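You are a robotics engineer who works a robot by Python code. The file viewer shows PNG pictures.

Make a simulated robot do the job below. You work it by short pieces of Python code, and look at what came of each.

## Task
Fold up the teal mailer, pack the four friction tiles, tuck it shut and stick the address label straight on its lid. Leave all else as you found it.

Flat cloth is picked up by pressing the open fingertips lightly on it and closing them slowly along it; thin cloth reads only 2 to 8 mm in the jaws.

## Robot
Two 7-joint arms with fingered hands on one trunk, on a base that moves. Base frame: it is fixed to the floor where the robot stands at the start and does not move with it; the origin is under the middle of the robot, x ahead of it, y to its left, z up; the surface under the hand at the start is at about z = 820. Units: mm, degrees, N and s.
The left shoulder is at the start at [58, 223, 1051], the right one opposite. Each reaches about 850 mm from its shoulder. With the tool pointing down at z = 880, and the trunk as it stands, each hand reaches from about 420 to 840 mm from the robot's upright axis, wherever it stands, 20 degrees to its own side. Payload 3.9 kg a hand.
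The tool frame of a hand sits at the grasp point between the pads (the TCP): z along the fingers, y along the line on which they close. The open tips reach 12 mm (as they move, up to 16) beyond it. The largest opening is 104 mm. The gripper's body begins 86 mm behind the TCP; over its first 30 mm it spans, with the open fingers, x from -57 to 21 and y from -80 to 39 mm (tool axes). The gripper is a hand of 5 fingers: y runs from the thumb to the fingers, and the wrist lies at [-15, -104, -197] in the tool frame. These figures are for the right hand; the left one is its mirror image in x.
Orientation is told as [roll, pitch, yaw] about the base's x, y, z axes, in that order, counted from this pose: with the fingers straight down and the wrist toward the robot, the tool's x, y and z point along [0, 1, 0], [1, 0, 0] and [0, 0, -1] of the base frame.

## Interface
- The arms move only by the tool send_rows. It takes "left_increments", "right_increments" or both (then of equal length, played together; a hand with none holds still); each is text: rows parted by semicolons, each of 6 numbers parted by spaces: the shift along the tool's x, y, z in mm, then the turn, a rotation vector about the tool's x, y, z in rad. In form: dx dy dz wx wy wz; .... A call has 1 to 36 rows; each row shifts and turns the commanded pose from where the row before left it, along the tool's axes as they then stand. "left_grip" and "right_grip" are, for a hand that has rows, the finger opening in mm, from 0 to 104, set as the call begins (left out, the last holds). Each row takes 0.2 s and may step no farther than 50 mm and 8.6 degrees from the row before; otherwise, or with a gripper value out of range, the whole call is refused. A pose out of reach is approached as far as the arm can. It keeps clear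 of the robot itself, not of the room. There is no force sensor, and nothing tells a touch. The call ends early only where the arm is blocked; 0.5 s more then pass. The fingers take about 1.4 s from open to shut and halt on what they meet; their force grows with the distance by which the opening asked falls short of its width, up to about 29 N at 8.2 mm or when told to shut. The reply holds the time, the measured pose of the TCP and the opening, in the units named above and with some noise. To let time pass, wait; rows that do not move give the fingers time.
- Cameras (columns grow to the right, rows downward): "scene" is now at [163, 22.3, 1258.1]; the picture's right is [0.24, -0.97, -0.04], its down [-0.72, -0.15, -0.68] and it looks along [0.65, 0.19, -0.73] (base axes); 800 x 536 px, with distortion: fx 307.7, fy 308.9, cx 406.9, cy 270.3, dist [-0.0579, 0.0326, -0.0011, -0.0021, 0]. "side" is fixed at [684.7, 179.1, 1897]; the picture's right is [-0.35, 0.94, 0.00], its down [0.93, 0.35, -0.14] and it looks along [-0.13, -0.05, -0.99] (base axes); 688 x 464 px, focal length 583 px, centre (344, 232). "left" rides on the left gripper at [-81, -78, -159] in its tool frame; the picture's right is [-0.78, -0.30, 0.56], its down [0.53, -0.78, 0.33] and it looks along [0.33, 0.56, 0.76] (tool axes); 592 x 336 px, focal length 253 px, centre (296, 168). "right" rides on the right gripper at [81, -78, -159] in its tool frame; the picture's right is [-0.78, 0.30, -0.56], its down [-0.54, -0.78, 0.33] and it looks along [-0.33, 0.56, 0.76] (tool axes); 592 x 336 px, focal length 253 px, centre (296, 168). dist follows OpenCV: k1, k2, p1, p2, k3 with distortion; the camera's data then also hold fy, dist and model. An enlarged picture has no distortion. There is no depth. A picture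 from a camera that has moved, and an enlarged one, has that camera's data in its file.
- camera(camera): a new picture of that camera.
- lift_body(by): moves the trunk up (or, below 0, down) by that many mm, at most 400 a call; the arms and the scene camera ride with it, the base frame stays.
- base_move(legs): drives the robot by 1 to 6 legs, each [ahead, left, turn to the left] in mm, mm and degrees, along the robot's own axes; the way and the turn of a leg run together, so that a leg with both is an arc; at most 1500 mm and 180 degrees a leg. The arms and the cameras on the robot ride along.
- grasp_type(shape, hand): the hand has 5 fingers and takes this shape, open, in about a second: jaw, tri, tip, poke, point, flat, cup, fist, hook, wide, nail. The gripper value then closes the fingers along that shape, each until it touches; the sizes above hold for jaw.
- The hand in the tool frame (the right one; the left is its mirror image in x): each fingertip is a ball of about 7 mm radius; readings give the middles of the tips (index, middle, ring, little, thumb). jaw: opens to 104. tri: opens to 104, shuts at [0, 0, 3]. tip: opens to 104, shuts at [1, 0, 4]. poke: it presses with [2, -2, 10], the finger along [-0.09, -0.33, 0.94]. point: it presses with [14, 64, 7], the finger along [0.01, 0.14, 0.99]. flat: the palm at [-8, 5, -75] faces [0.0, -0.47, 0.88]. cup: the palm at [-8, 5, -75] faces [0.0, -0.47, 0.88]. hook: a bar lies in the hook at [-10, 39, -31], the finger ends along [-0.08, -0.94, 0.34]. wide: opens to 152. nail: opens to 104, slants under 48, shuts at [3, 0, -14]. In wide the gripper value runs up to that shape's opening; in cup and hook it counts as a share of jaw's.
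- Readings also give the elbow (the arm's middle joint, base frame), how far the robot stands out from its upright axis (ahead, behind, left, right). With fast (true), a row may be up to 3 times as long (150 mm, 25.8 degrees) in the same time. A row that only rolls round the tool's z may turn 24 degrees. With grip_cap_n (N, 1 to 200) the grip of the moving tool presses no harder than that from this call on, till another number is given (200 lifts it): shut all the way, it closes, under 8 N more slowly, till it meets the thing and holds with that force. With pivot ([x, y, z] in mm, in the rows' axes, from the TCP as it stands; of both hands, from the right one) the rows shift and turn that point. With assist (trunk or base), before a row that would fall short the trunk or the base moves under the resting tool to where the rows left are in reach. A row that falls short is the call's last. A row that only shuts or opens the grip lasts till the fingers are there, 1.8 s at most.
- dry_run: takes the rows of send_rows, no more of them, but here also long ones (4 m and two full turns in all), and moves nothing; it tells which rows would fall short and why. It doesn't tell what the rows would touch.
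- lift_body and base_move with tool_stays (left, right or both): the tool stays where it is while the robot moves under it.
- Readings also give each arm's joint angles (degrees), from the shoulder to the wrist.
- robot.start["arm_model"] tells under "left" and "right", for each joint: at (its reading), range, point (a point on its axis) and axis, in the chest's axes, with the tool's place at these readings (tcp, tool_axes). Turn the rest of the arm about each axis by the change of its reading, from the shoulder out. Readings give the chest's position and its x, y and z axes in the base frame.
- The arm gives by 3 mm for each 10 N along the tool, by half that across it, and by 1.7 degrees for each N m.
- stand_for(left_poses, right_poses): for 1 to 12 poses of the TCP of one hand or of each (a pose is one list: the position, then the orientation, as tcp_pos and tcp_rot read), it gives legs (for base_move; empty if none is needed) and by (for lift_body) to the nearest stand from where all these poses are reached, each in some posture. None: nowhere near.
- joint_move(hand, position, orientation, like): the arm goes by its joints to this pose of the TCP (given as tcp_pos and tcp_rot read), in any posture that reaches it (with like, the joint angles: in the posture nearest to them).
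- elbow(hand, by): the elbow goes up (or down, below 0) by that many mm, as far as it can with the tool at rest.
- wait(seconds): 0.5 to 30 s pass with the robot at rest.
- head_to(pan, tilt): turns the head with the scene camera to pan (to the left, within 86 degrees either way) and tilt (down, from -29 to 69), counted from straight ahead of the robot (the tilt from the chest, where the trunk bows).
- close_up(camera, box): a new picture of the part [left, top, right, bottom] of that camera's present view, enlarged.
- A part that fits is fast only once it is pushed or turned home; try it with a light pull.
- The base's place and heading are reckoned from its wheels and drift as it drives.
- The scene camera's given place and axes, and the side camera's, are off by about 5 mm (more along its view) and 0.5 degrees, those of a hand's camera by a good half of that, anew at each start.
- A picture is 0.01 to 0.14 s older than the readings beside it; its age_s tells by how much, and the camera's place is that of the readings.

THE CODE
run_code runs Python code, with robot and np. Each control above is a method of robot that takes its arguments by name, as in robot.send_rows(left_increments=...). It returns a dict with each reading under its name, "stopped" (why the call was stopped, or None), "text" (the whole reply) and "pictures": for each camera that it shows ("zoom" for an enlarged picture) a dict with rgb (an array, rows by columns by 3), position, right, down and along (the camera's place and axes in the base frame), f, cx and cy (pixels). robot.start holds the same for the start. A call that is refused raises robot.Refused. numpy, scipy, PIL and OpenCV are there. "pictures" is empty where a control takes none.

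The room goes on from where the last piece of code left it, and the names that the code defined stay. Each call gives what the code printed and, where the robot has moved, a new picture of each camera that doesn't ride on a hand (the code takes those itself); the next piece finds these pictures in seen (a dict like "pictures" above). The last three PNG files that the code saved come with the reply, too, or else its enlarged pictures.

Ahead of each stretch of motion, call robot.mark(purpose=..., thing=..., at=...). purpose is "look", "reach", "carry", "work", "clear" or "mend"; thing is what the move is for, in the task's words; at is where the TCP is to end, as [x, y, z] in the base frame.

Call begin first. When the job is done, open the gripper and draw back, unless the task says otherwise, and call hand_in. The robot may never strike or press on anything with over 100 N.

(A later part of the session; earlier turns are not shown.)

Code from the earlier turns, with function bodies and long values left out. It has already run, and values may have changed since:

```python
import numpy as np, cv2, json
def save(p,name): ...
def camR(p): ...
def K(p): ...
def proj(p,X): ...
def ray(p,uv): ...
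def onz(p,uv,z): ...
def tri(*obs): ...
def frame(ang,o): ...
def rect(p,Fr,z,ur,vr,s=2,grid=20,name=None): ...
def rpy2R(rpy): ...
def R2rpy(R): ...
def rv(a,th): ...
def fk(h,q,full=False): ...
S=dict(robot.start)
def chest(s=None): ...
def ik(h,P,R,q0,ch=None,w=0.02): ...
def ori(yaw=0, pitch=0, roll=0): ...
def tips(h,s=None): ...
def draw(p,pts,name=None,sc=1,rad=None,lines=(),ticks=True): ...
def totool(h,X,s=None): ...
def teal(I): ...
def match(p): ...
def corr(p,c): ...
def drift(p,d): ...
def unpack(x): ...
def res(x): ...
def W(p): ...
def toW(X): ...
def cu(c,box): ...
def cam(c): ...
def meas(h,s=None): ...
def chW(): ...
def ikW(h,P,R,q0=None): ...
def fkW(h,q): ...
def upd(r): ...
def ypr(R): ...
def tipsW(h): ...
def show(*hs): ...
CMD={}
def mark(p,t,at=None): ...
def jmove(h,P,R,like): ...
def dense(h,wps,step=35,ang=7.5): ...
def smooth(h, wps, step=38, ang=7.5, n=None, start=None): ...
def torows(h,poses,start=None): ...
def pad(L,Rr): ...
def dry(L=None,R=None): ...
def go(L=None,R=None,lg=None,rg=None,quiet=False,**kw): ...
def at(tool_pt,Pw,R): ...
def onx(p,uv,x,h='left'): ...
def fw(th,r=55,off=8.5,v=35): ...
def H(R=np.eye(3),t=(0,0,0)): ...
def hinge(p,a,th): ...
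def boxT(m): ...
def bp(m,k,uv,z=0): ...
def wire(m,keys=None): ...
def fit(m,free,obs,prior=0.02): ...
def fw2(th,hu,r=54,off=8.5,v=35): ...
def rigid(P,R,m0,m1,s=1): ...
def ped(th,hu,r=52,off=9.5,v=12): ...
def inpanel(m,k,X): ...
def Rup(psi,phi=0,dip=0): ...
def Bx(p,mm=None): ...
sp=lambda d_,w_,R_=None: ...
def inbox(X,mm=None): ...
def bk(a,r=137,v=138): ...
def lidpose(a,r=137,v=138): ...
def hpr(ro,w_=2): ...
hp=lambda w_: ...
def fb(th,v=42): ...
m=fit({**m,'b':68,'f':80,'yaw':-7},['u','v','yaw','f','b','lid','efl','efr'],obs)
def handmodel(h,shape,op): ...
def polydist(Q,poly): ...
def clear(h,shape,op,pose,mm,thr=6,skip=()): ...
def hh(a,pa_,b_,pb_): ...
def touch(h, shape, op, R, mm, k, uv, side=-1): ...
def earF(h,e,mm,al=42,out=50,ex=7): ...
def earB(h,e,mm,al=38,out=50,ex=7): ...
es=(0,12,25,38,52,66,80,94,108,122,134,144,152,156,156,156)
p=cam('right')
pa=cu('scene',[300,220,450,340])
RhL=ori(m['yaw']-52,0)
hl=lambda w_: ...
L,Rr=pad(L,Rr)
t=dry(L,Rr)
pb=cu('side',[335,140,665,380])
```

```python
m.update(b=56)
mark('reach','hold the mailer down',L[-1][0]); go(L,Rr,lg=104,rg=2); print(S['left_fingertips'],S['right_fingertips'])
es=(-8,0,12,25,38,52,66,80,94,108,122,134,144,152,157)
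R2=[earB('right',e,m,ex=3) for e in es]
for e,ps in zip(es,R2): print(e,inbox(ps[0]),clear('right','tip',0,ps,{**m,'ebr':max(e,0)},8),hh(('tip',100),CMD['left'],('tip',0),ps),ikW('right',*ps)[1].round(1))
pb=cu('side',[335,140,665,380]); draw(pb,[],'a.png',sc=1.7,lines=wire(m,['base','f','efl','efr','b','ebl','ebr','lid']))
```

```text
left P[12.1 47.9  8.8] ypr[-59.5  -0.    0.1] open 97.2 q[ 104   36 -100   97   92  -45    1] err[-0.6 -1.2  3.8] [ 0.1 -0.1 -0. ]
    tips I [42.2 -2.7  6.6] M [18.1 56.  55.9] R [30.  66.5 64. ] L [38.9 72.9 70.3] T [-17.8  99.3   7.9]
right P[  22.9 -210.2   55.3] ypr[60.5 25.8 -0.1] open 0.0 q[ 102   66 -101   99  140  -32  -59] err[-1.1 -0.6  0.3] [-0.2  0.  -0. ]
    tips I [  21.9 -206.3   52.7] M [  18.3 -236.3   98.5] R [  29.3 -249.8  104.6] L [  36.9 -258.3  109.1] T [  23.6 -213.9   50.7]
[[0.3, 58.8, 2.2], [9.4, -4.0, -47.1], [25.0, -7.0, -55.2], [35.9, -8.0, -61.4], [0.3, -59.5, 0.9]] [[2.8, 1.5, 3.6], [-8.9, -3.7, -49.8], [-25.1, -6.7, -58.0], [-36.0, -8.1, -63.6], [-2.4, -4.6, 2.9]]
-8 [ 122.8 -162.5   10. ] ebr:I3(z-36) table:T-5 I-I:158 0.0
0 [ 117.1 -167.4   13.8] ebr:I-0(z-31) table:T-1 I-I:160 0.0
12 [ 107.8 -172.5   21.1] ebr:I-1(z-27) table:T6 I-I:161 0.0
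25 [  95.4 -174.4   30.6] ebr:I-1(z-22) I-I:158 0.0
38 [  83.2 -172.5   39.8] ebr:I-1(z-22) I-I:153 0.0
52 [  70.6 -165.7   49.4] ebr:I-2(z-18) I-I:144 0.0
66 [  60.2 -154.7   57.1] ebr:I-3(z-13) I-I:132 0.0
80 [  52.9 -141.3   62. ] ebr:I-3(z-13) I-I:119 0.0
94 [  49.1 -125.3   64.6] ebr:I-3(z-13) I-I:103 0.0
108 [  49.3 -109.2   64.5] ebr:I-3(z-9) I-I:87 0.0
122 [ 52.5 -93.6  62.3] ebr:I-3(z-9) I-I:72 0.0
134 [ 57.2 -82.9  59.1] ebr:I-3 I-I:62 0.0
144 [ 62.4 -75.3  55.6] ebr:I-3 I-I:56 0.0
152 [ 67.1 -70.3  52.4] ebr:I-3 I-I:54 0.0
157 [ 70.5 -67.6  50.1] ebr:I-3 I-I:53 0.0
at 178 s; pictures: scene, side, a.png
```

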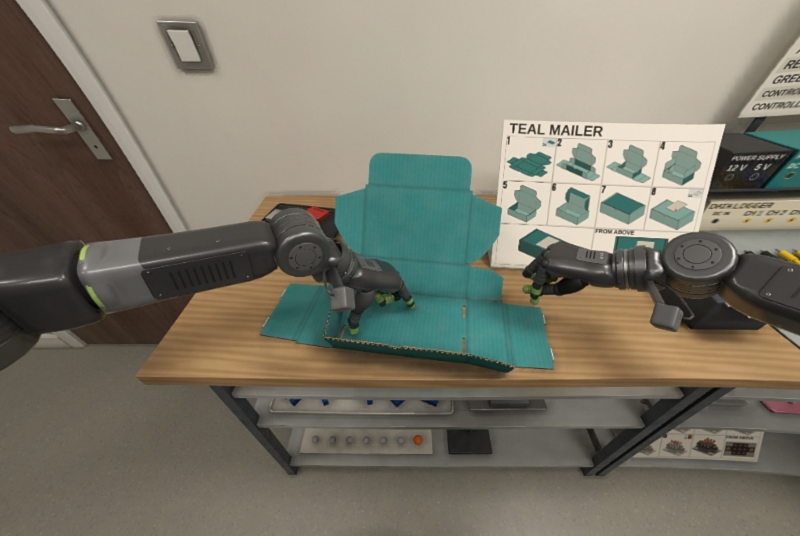

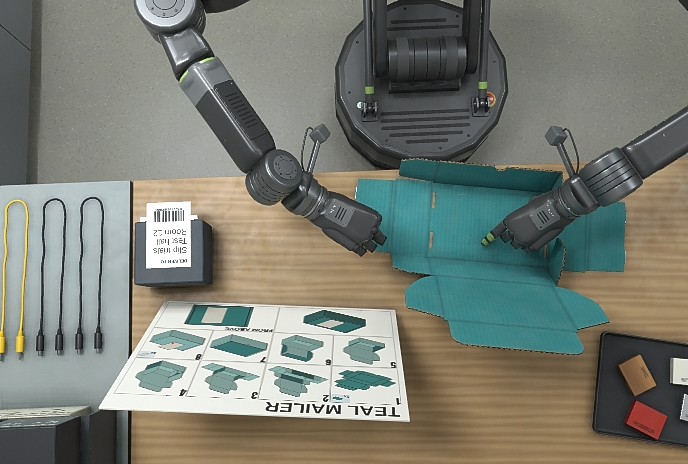

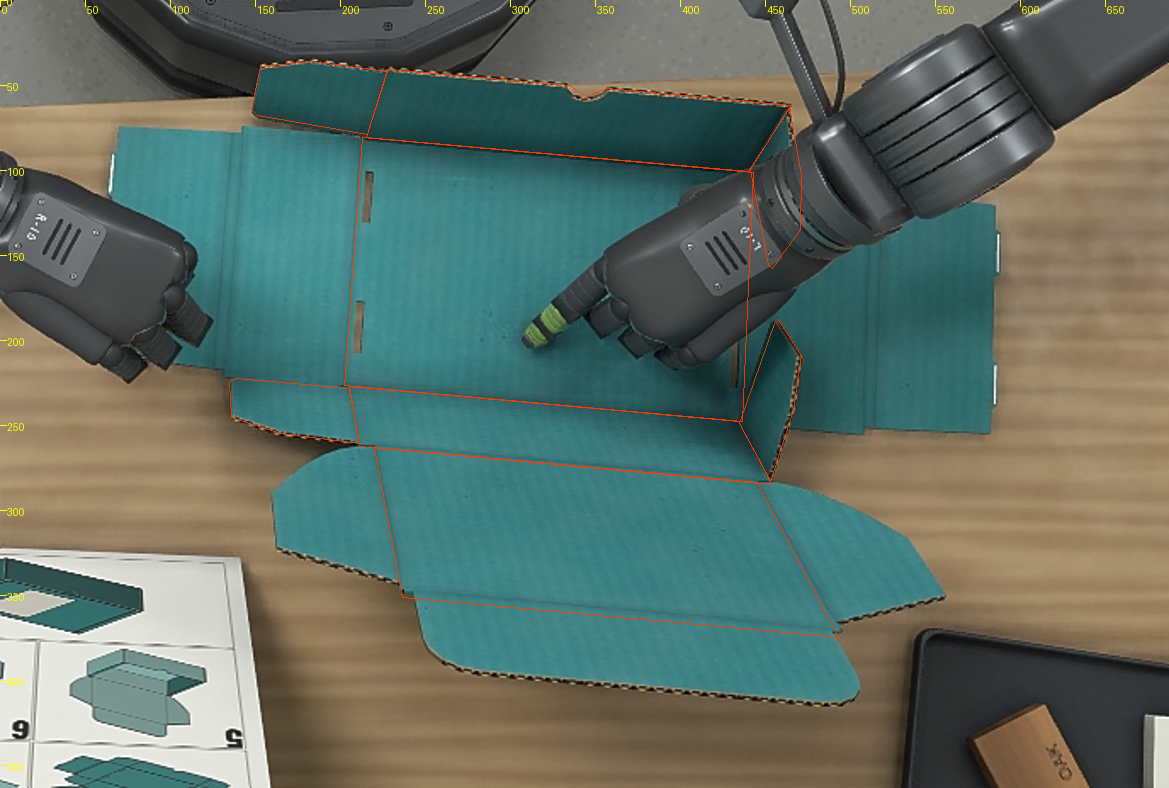

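```python
def lift27(ps): return (np.array([ps[0][0],ps[0][1],max(ps[0][2],28)]),ps[1])
es=(0,12,25,38,52,66,80,94,108,122,134,144,152,157,157,157)
R2=[lift27(earB('right',e,m,ex=6)) for e in es]
R1=smooth('right',[(Bx([100,-205,36]),R2[0][1]),(Bx([126,-180,28]),R2[0][1])],step=30)
for ps in R1+R2[:4]: print(clear('right','tip',0,ps,m,8),end='|')
t=dry(R=R1+R2); print(t.split('\n')[0])
if t.startswith('every'):
    mark('work','fold the back right ear in',R2[-1][0]); go(R=R1+R2); print(S['right_fingertips'])
    pb=cu('side',[335,140,665,380]); draw(pb,[],'a.png',sc=1.7,lines=wire({**m,'ebr':157},['base','ebr']))
    pa=cu('scene',[400,220,550,340]); draw(pa,[],'c.png',sc=1.3,lines=wire({**m,'ebr':157},['ebr','b']))
```

```text
|||||ebr:I2(z-18)|ebr:I-6(z-13)|ebr:I-8|ebr:T3|every row is in reach
right P[ 71.2 -65.7  48.5] ypr[ 76.3  16.  -14. ] open 0.0 q[ 104   41 -101   91  114  -30  -42] err[ 0.2  0.3 -0. ] [-0.   0.  -0.2]
    tips I [ 66.7 -70.5  45.6] M [ 65.  -82.   94.3] R [ 76.  -91.  104.8] L [ 84.6 -96.6 112.9] T [ 78.4 -65.6  50.7]
[[3.4, -6.3, 0.4], [-9.7, -4.0, -47.9], [-25.0, -7.0, -56.2], [-36.5, -8.0, -62.3], [-7.1, 2.4, 0.1]]
at 186 s; pictures: scene, side, a.png, c.png
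```

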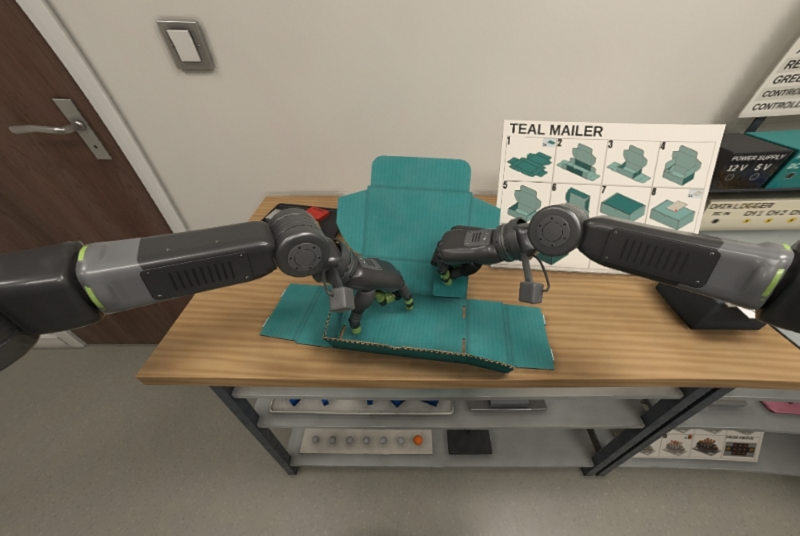

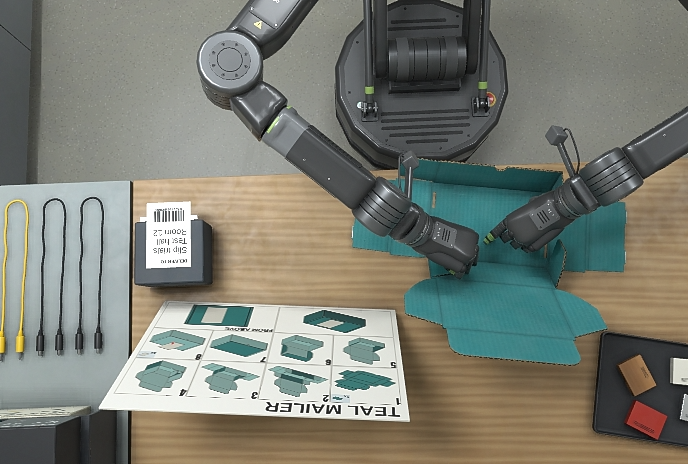

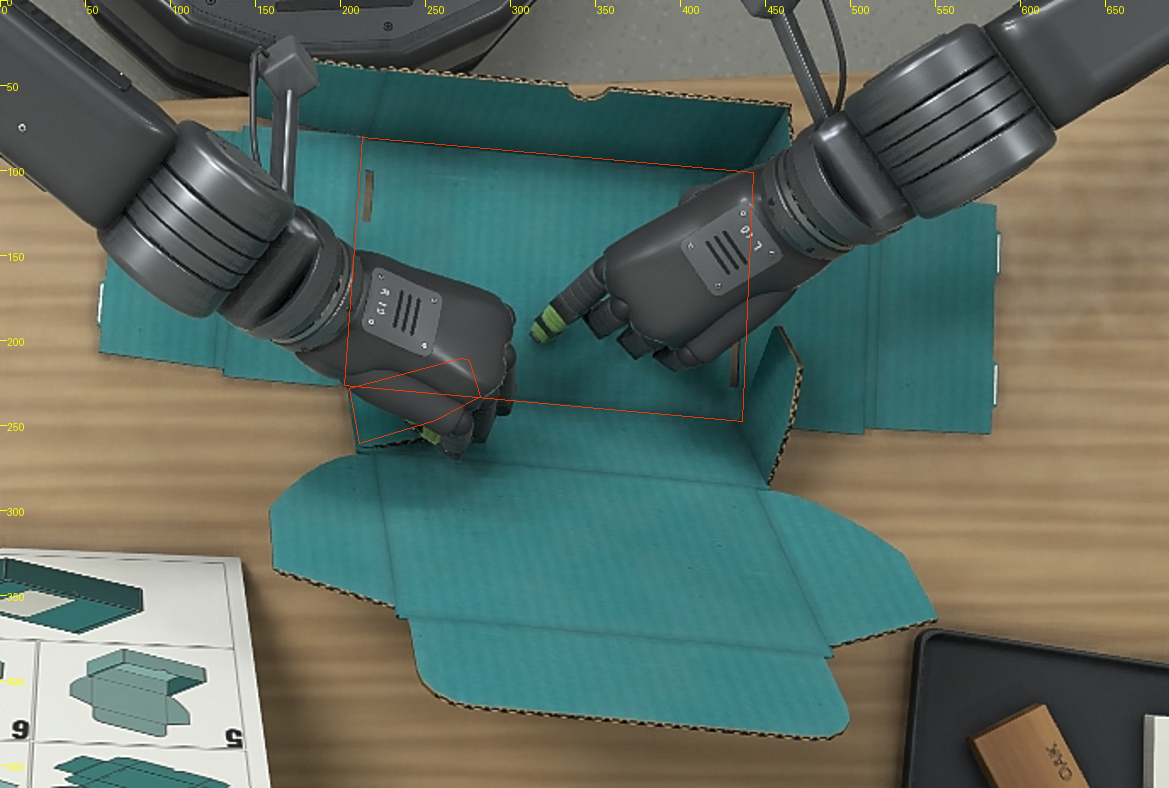

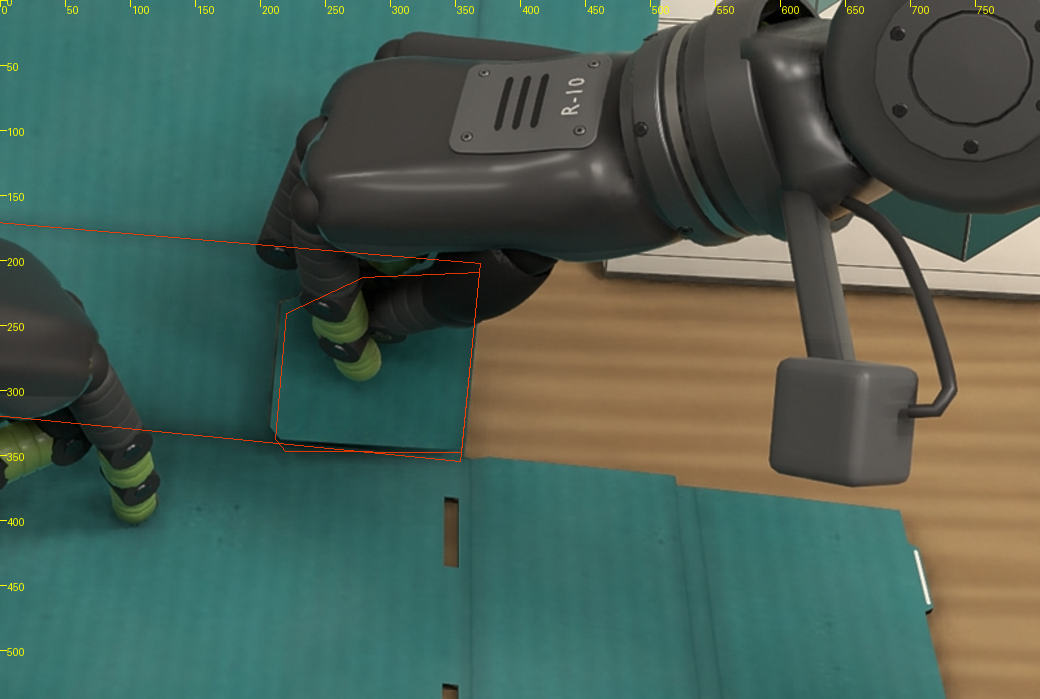

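```python
R1=[earB('right',e,{**m,'b':b_},ex=6) for e,b_ in ((150,56),(136,55),(120,54),(104,53),(88,53),(72,53))]
m.update(b=53,ebr=86)
es=(-10,5,20,35,50,65,80,95,110,124,136,146,153,157,157,157)
R3=[earF('right',e,m,al=39) for e in es]
Rf=R3[0][1]
R2=smooth('right',[(Bx([-20,-205,55]),ori(m['yaw']+75,14)),(Bx([-105,-205,42]),Rf),(Bx([-122,-172,36]),Rf)],start=R1[-1],step=32)
for ps in R2: print(clear('right','tip',0,ps,m,8),end='|')
for e,ps in zip(es,R3): print(e,inbox(ps[0]),clear('right','tip',0,ps,{**m,'efr':e},8),hh(('tip',100),CMD['left'],('tip',0),ps))
t=dry(R=R1+R2+R3); print(len(R1+R2+R3),t.split('\n')[0])
if t.startswith('every'):
    mark('reach','front right ear',R2[-1][0]); go(R=R1+R2,quiet=True)
    mark('work','fold the front right ear in',R3[-1][0]); go(R=R3); print(S['right_fingertips'])
    pb=cu('side',[335,120,665,380]); draw(pb,[],'a.png',sc=1.7,lines=wire({**m,'efr':157},['base','ebr','efr','f']))
    pa=cu('scene',[400,280,550,400]); draw(pa,[],'c.png',sc=1.3,lines=wire({**m,'efr':157},['efr','f']))
```

```text
|||||||efr:M8(z-33)|-10 [-148.3 -149.4   16.5] efr:L-2(z-45) cam-M:171
5 [-126.3 -164.4   25. ] efr:R-2(z-38) I-R:175
20 [ -97.6 -168.2   35.9] efr:M-1(z-33) I-M:164
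35 [ -76.6 -164.4   44. ] efr:I-5(z-18) I-I:151
50 [ -64.5 -160.7   48.7] efr:I-6(z-18) I-I:143
65 [ -52.5 -151.6   53.3] efr:I-6(z-13) I-I:131
80 [ -43.3 -138.    56.8] efr:I-7(z-13) I-I:116
95 [ -38.3 -122.7   58.7] efr:I-6(z-9) I-I:100
110 [ -38.3 -105.3   58.7] efr:I-7(z-9) I-I:85
124 [-42.8 -90.2  57. ] efr:I-7(z-9) I-I:74
136 [-49.8 -79.   54.3] efr:I-7(z-5) I-M:69
146 [-57.8 -71.   51.2] efr:I-7(z-5) I-M:66
153 [-63.8 -66.9  48.9] efr:I-7(z-5) I-M:66
157 [-66.3 -65.5  48. ] f:T8(z-16) efr:T-7 I-M:66
157 [-66.3 -65.5  48. ] f:T8(z-16) efr:T-7 I-M:66
157 [-66.3 -65.5  48. ] f:T8(z-16) efr:T-7 I-M:66
30 every row is in reach
right P[-67.3 -46.9  49.2] ypr[64.7 15.6  0. ] open 0.0 q[ 110   50 -106  120   82  -27   11] err[-0.6  0.1  1.2] [-0.4  0.2  0.2]
    tips I [-71.7 -51.   47.1] M [-65.7 -66.1  94.3] R [-54.  -76.9 100.2] L [-45.6 -84.9 107.2] T [-59.8 -49.4  47.9]
[[2.2, -6.0, 0.5], [-9.7, -4.0, -47.9], [-24.9, -6.9, -54.9], [-35.9, -8.6, -62.6], [-7.9, 0.5, 1.5]]
at 196 s; pictures: scene, side, a.png, c.png
```

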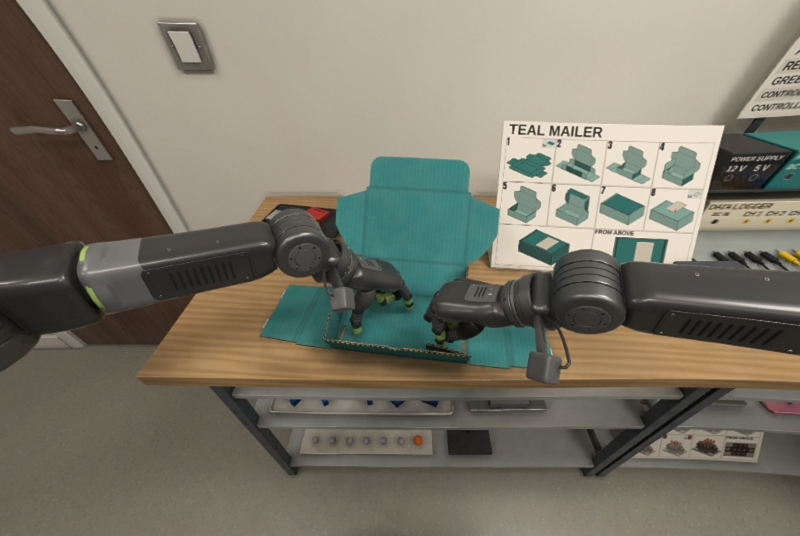

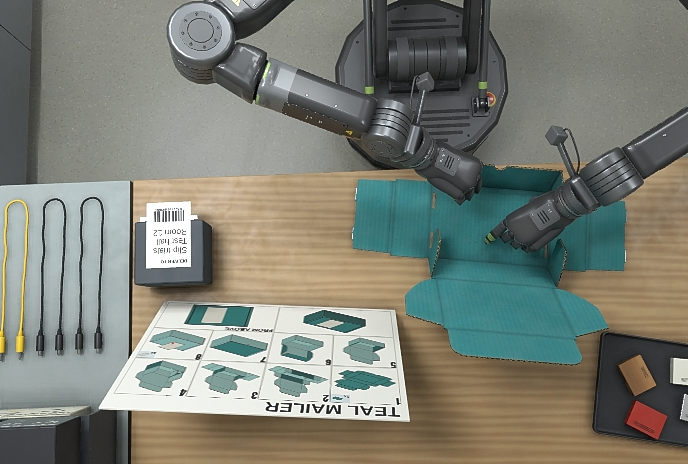

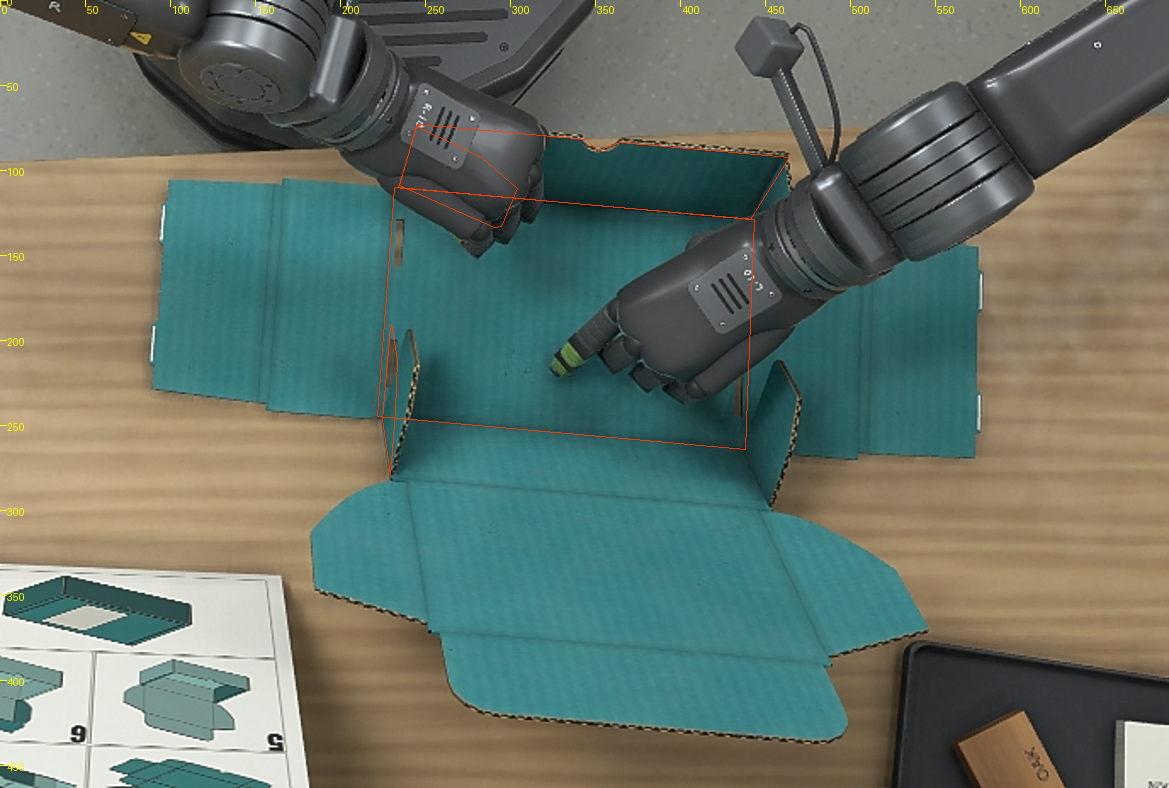

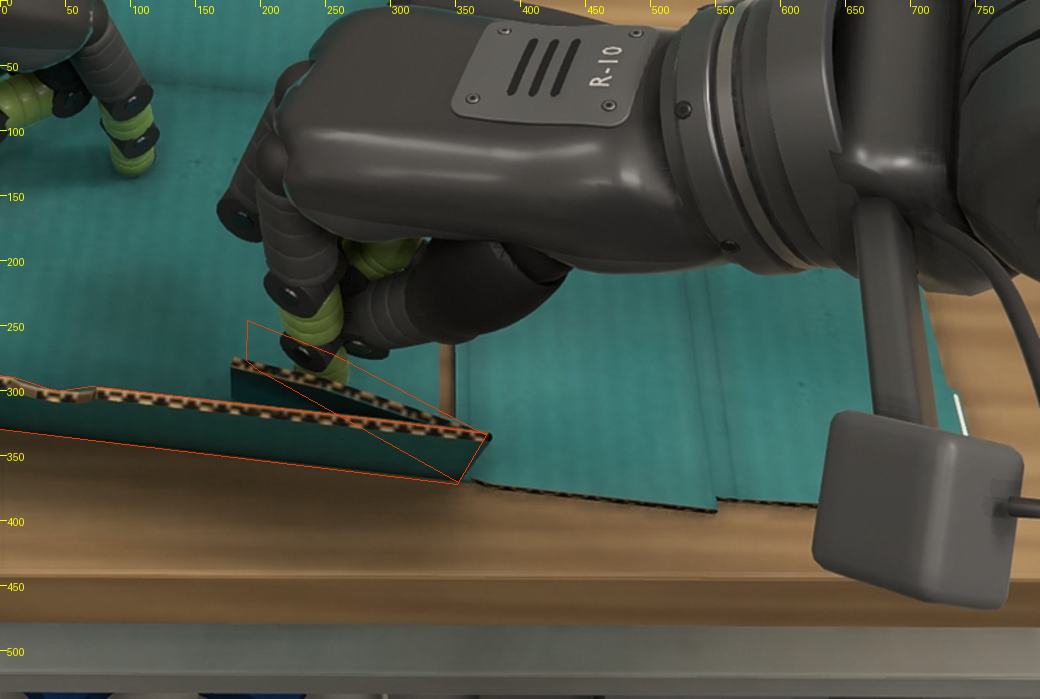

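```python
R1=[earF('right',e,m,al=39) for e in (150,137,122,106,92)]
Rp=ori(m['yaw']+90,0)
R2=smooth('right',[(Bx([-38,-132,100]),ori(m['yaw']+82,6)),(Bx([-46,-106,102]),Rp)],start=R1[-1],step=25)
t=dry(R=R1+R2); print(t.split('\n')[0])
if t.startswith('every'):
    mark('work','fold the front right ear in',R1[-1][0]); go(R=R1,quiet=True)
    mark('reach','front right ear',R2[-1][0]); go(R=R2,rg=34)
    pb=cu('side',[335,120,665,380]); draw(pb,[],'a.png',sc=1.7,lines=wire({**m,'efr':95,'ebr':95},['base','ebr','efr','f','b']))
    pa=cu('scene',[290,230,560,400]); draw(pa,[],'b.png',sc=1.5)
    pc=cam('right'); draw(pc,tips('right')[[0,4]],'c.png',sc=1.5,rad=7,lines=wire({**m,'efr':95,'ebr':95},['efr','f','ebr']))
```

```text
every row is in reach
right P[-53.  -88.7 102. ] ypr[82.4 -0.   0.1] open 33.0 q[114  45 -97 103 118 -57 -28] err[-1.1  1.   0. ] [ 0.   0.1 -0.1]
    tips I [-49.5 -65.3  97.5] M [-44.1 -93.7 148.9] R [-29.1 -98.8 156.9] L [ -18.5 -102.   164.5] T [ -56.4 -114.    99.9]
at 203 s; pictures: scene, side, a.png, b.png, c.png
```

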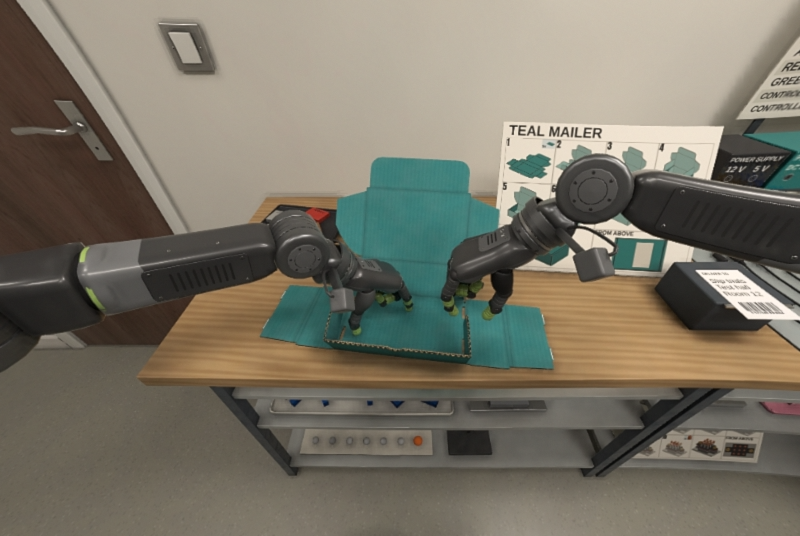

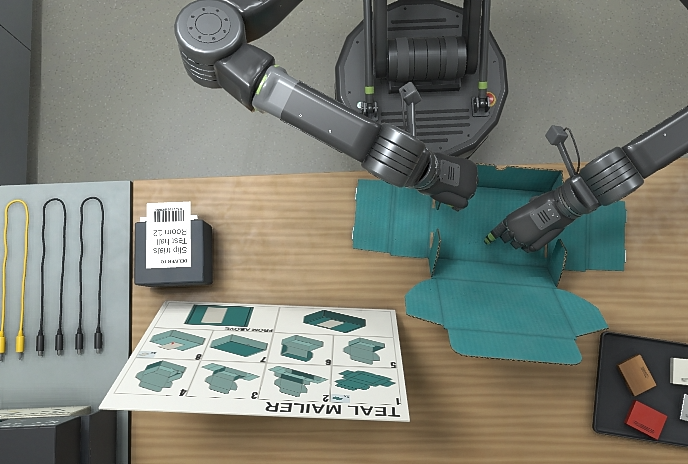

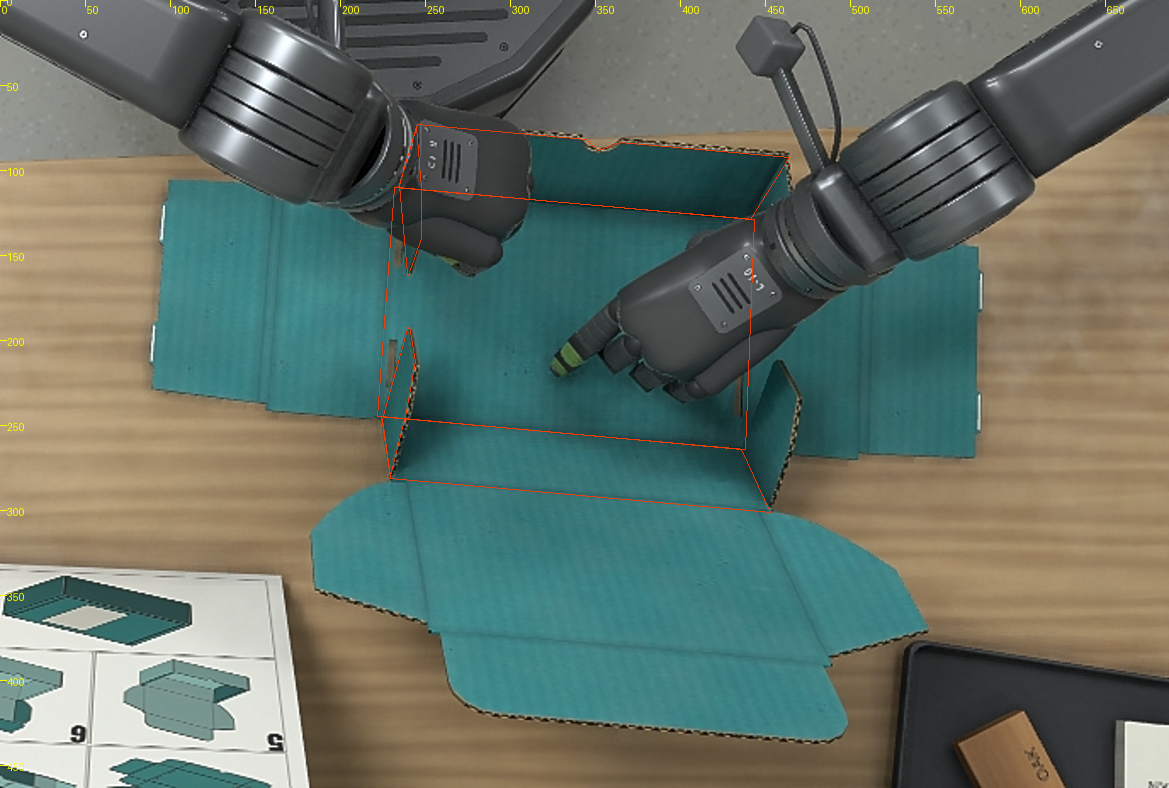

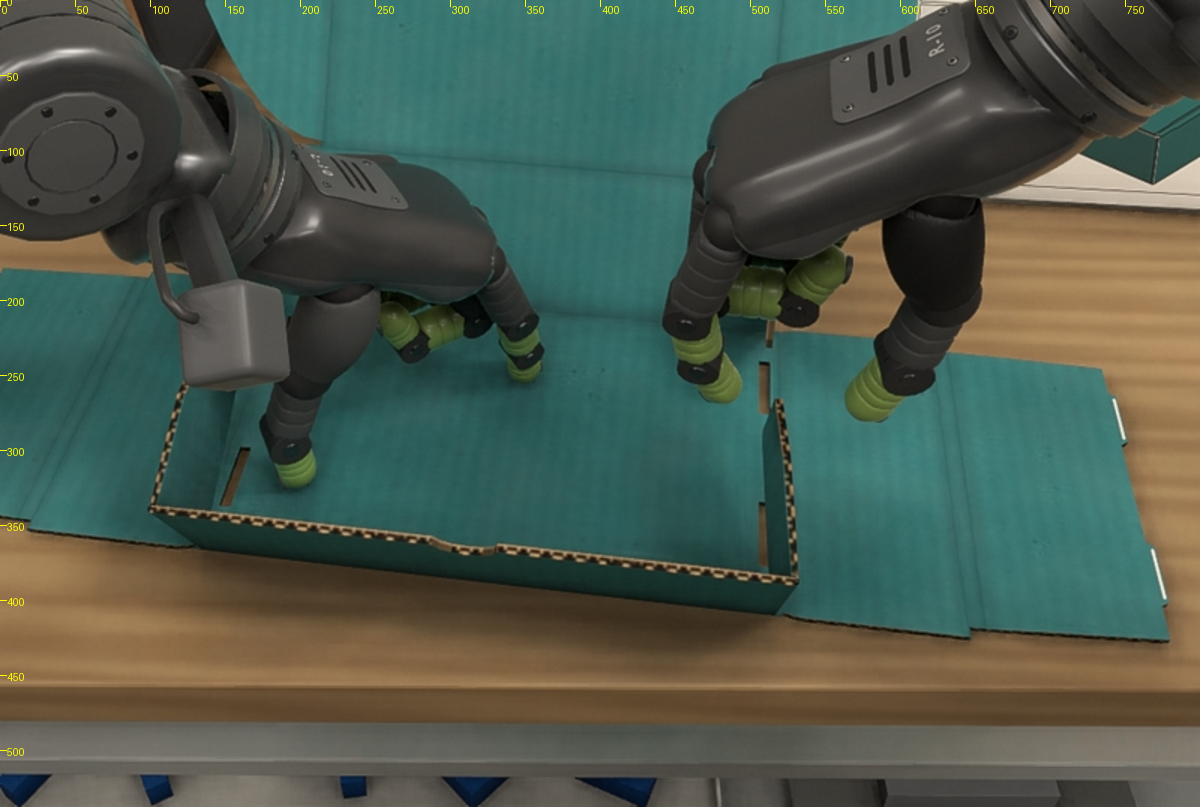

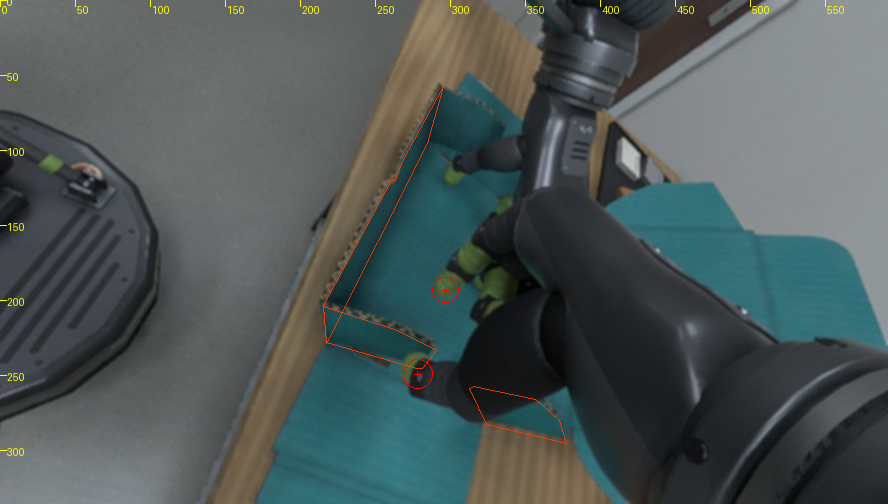

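```python
m.update(f=68,b=52,efr=96,ebr=95)
pf=lambda th,e: (bp({**m,'f':th,'efr':e},'efr',(-72-49,-152))+[0,0,3.5],Rp)
R1=dense('right',[(pf(68,96)[0]+[0,0,14],Rp,2),(pf(68,96)[0],Rp,1)])
print(inbox(R1[-1][0]),clear('right','tip',34,R1[-1],m,8))
mark('reach','front right ear',R1[-1][0]); go(R=R1,quiet=True)
R2=[pf(68,96)]*3+[pf(th,e) for th,e in ((71,94),(76,91),(82,88),(87,86),(91,85),(91,85))]
mark('work','stand the front wall up',R2[-1][0]); go(R=R2,rg=0,grip_cap_n=9); print(S['right_fingertips'])
pa=cu('scene',[290,230,560,400]); draw(pa,[],'b.png',sc=1.5,lines=wire({**m,'f':91,'efr':86},['efr','f']))
```

```text
[ -51.6 -105.6   65.6] 
right P[-35.8 -99.8  53.1] ypr[82.4 -0.   0.3] open 0.1 q[109  45 -99 101 116 -54 -34] err[ 0.6 -0.4  0.3] [ 0.   0.3 -0.1]
    tips I [-36.  -92.   49.7] M [ -29.  -103.   110.3] R [ -10.6 -109.   118.2] L [   0.2 -109.3  124.1] T [ -36.1 -105.6   49.8]
[[1.2, 7.7, 3.4], [-6.8, -2.2, -57.2], [-25.8, -5.8, -65.2], [-36.5, -4.6, -71.2], [-0.5, -5.8, 3.3]]
at 208 s; pictures: scene, side, b.png
```

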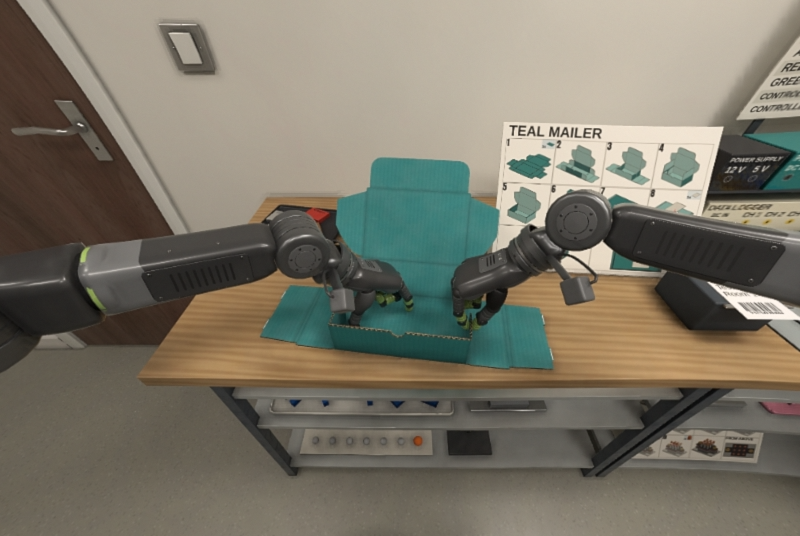

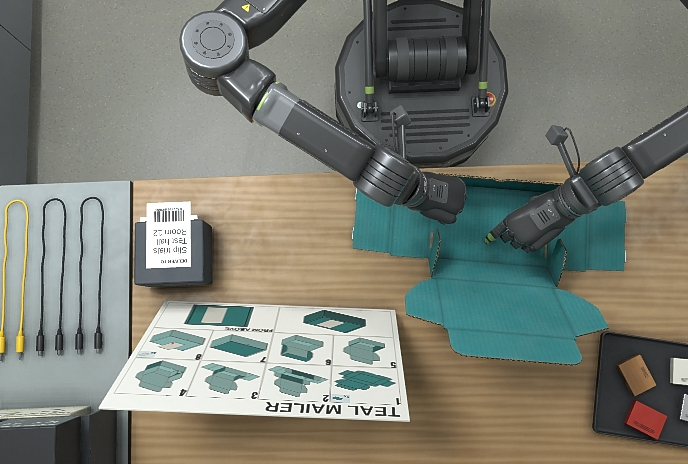

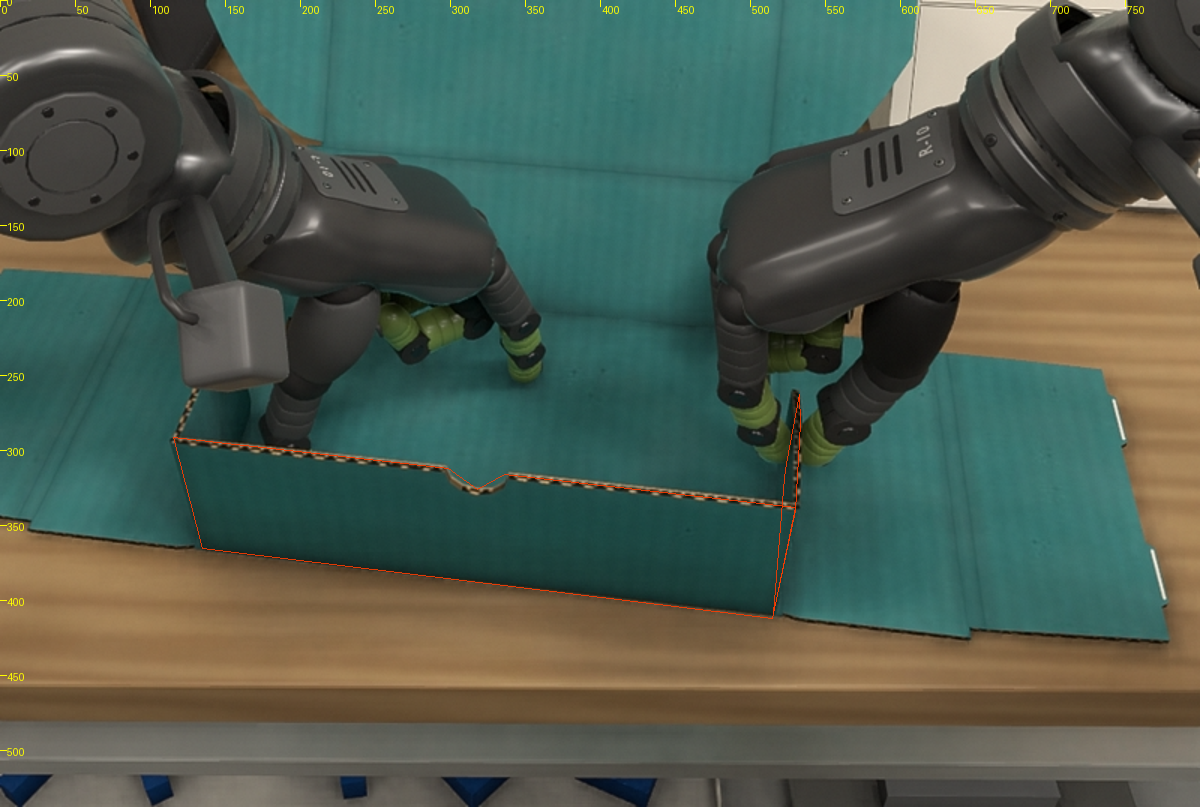

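```python
def pbk(h,mm,ro=None):
    s=1 if h=='left' else -1; k='eb'+h[0]; R=ori(mm['yaw']-s*90,0,s*(np.interp(mm['b'],[52,91],[4,17]) if ro is None else ro))
    return at([0,0,3.5],bp(mm,k,(72+44,s*162)),R)
m.update(f=82,efr=88,efl=86)
P,R=CMD['right']; up=lambda ps,z:(ps[0]+[0,0,z],ps[1])
Rr=[(P,R)]*2+smooth('right',[(P+[0,0,40],R),up(pbk('right',m),36)],step=28)
L=smooth('left',[(CMD['left'][0]+[0,0,40],None),(Bx([15,60,102]),ori(m['yaw']-66,0)),up(pbk('left',m),36)],step=30)
L,Rr=pad(L,Rr)
L+= [up(pbk('left',m),z) for z in (22,8,0)]; Rr+=[up(pbk('right',m),z) for z in (22,8,0)]
for i,(a,b_) in enumerate(zip(L,Rr)): print(clear('left','tip',max(34,104-15*i),a,m,6),'/',clear('right','tip',34,b_,m,6),end=' | ')
m2={**m,'b':91,'ebl':86,'ebr':86}
print('\nend',clear('left','tip',2,pbk('left',m2),m2,15),'/',clear('right','tip',2,pbk('right',m2),m2,15),hh(('tip',2),pbk('left',m2),('tip',2),pbk('right',m2)))
t=dry(L,Rr); print(t.split('\n')[0])
if t.startswith('every'):
    mark('reach','back ears of the mailer',L[-1][0]); go(L,Rr,lg=34,rg=34)
    pa=cu('scene',[290,210,560,390]); draw(pa,[],'b.png',sc=1.5,lines=wire(m,['ebr','ebl','f']))
```

```text
/  |  /  |  /  |  /  |  /  |  /  |  /  |  /  |  /  |  /  |  /  | 
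end lid:L13(z-45) ebl:T-0 wl:L14(z-45) / lid:L13(z-45) ebr:T-0 wr:L14(z-45) I-I:147
every row is in reach
left P[ 78.4 114.5  72. ] ypr[-97.3   0.3   3.9] open 32.3 q[100  29 -84  61 120 -78 -68] err[-1.4 -0.   0.9] [-0.3  0.1  0.2]
    tips I [75.5 91.4 68.4] M [ 85.  117.9 119.6] R [100.3 119.  128.7] L [110.8 118.8 135. ] T [ 82.2 138.9  69.6]
right P[  52.9 -101.8   70.6] ypr[82.4  0.2 -4. ] open 34.6 q[108  36 -97  81 120 -59 -46] err[ 1.6  0.9 -0.5] [ 0.2 -0.  -0.1]
    tips I [ 56.1 -78.6  67.2] M [  58.2 -106.7  117.8] R [  72.5 -111.9  127.4] L [  82.6 -115.   134.8] T [  49.6 -126.6   67.2]
at 213 s; pictures: scene, side, b.png
```

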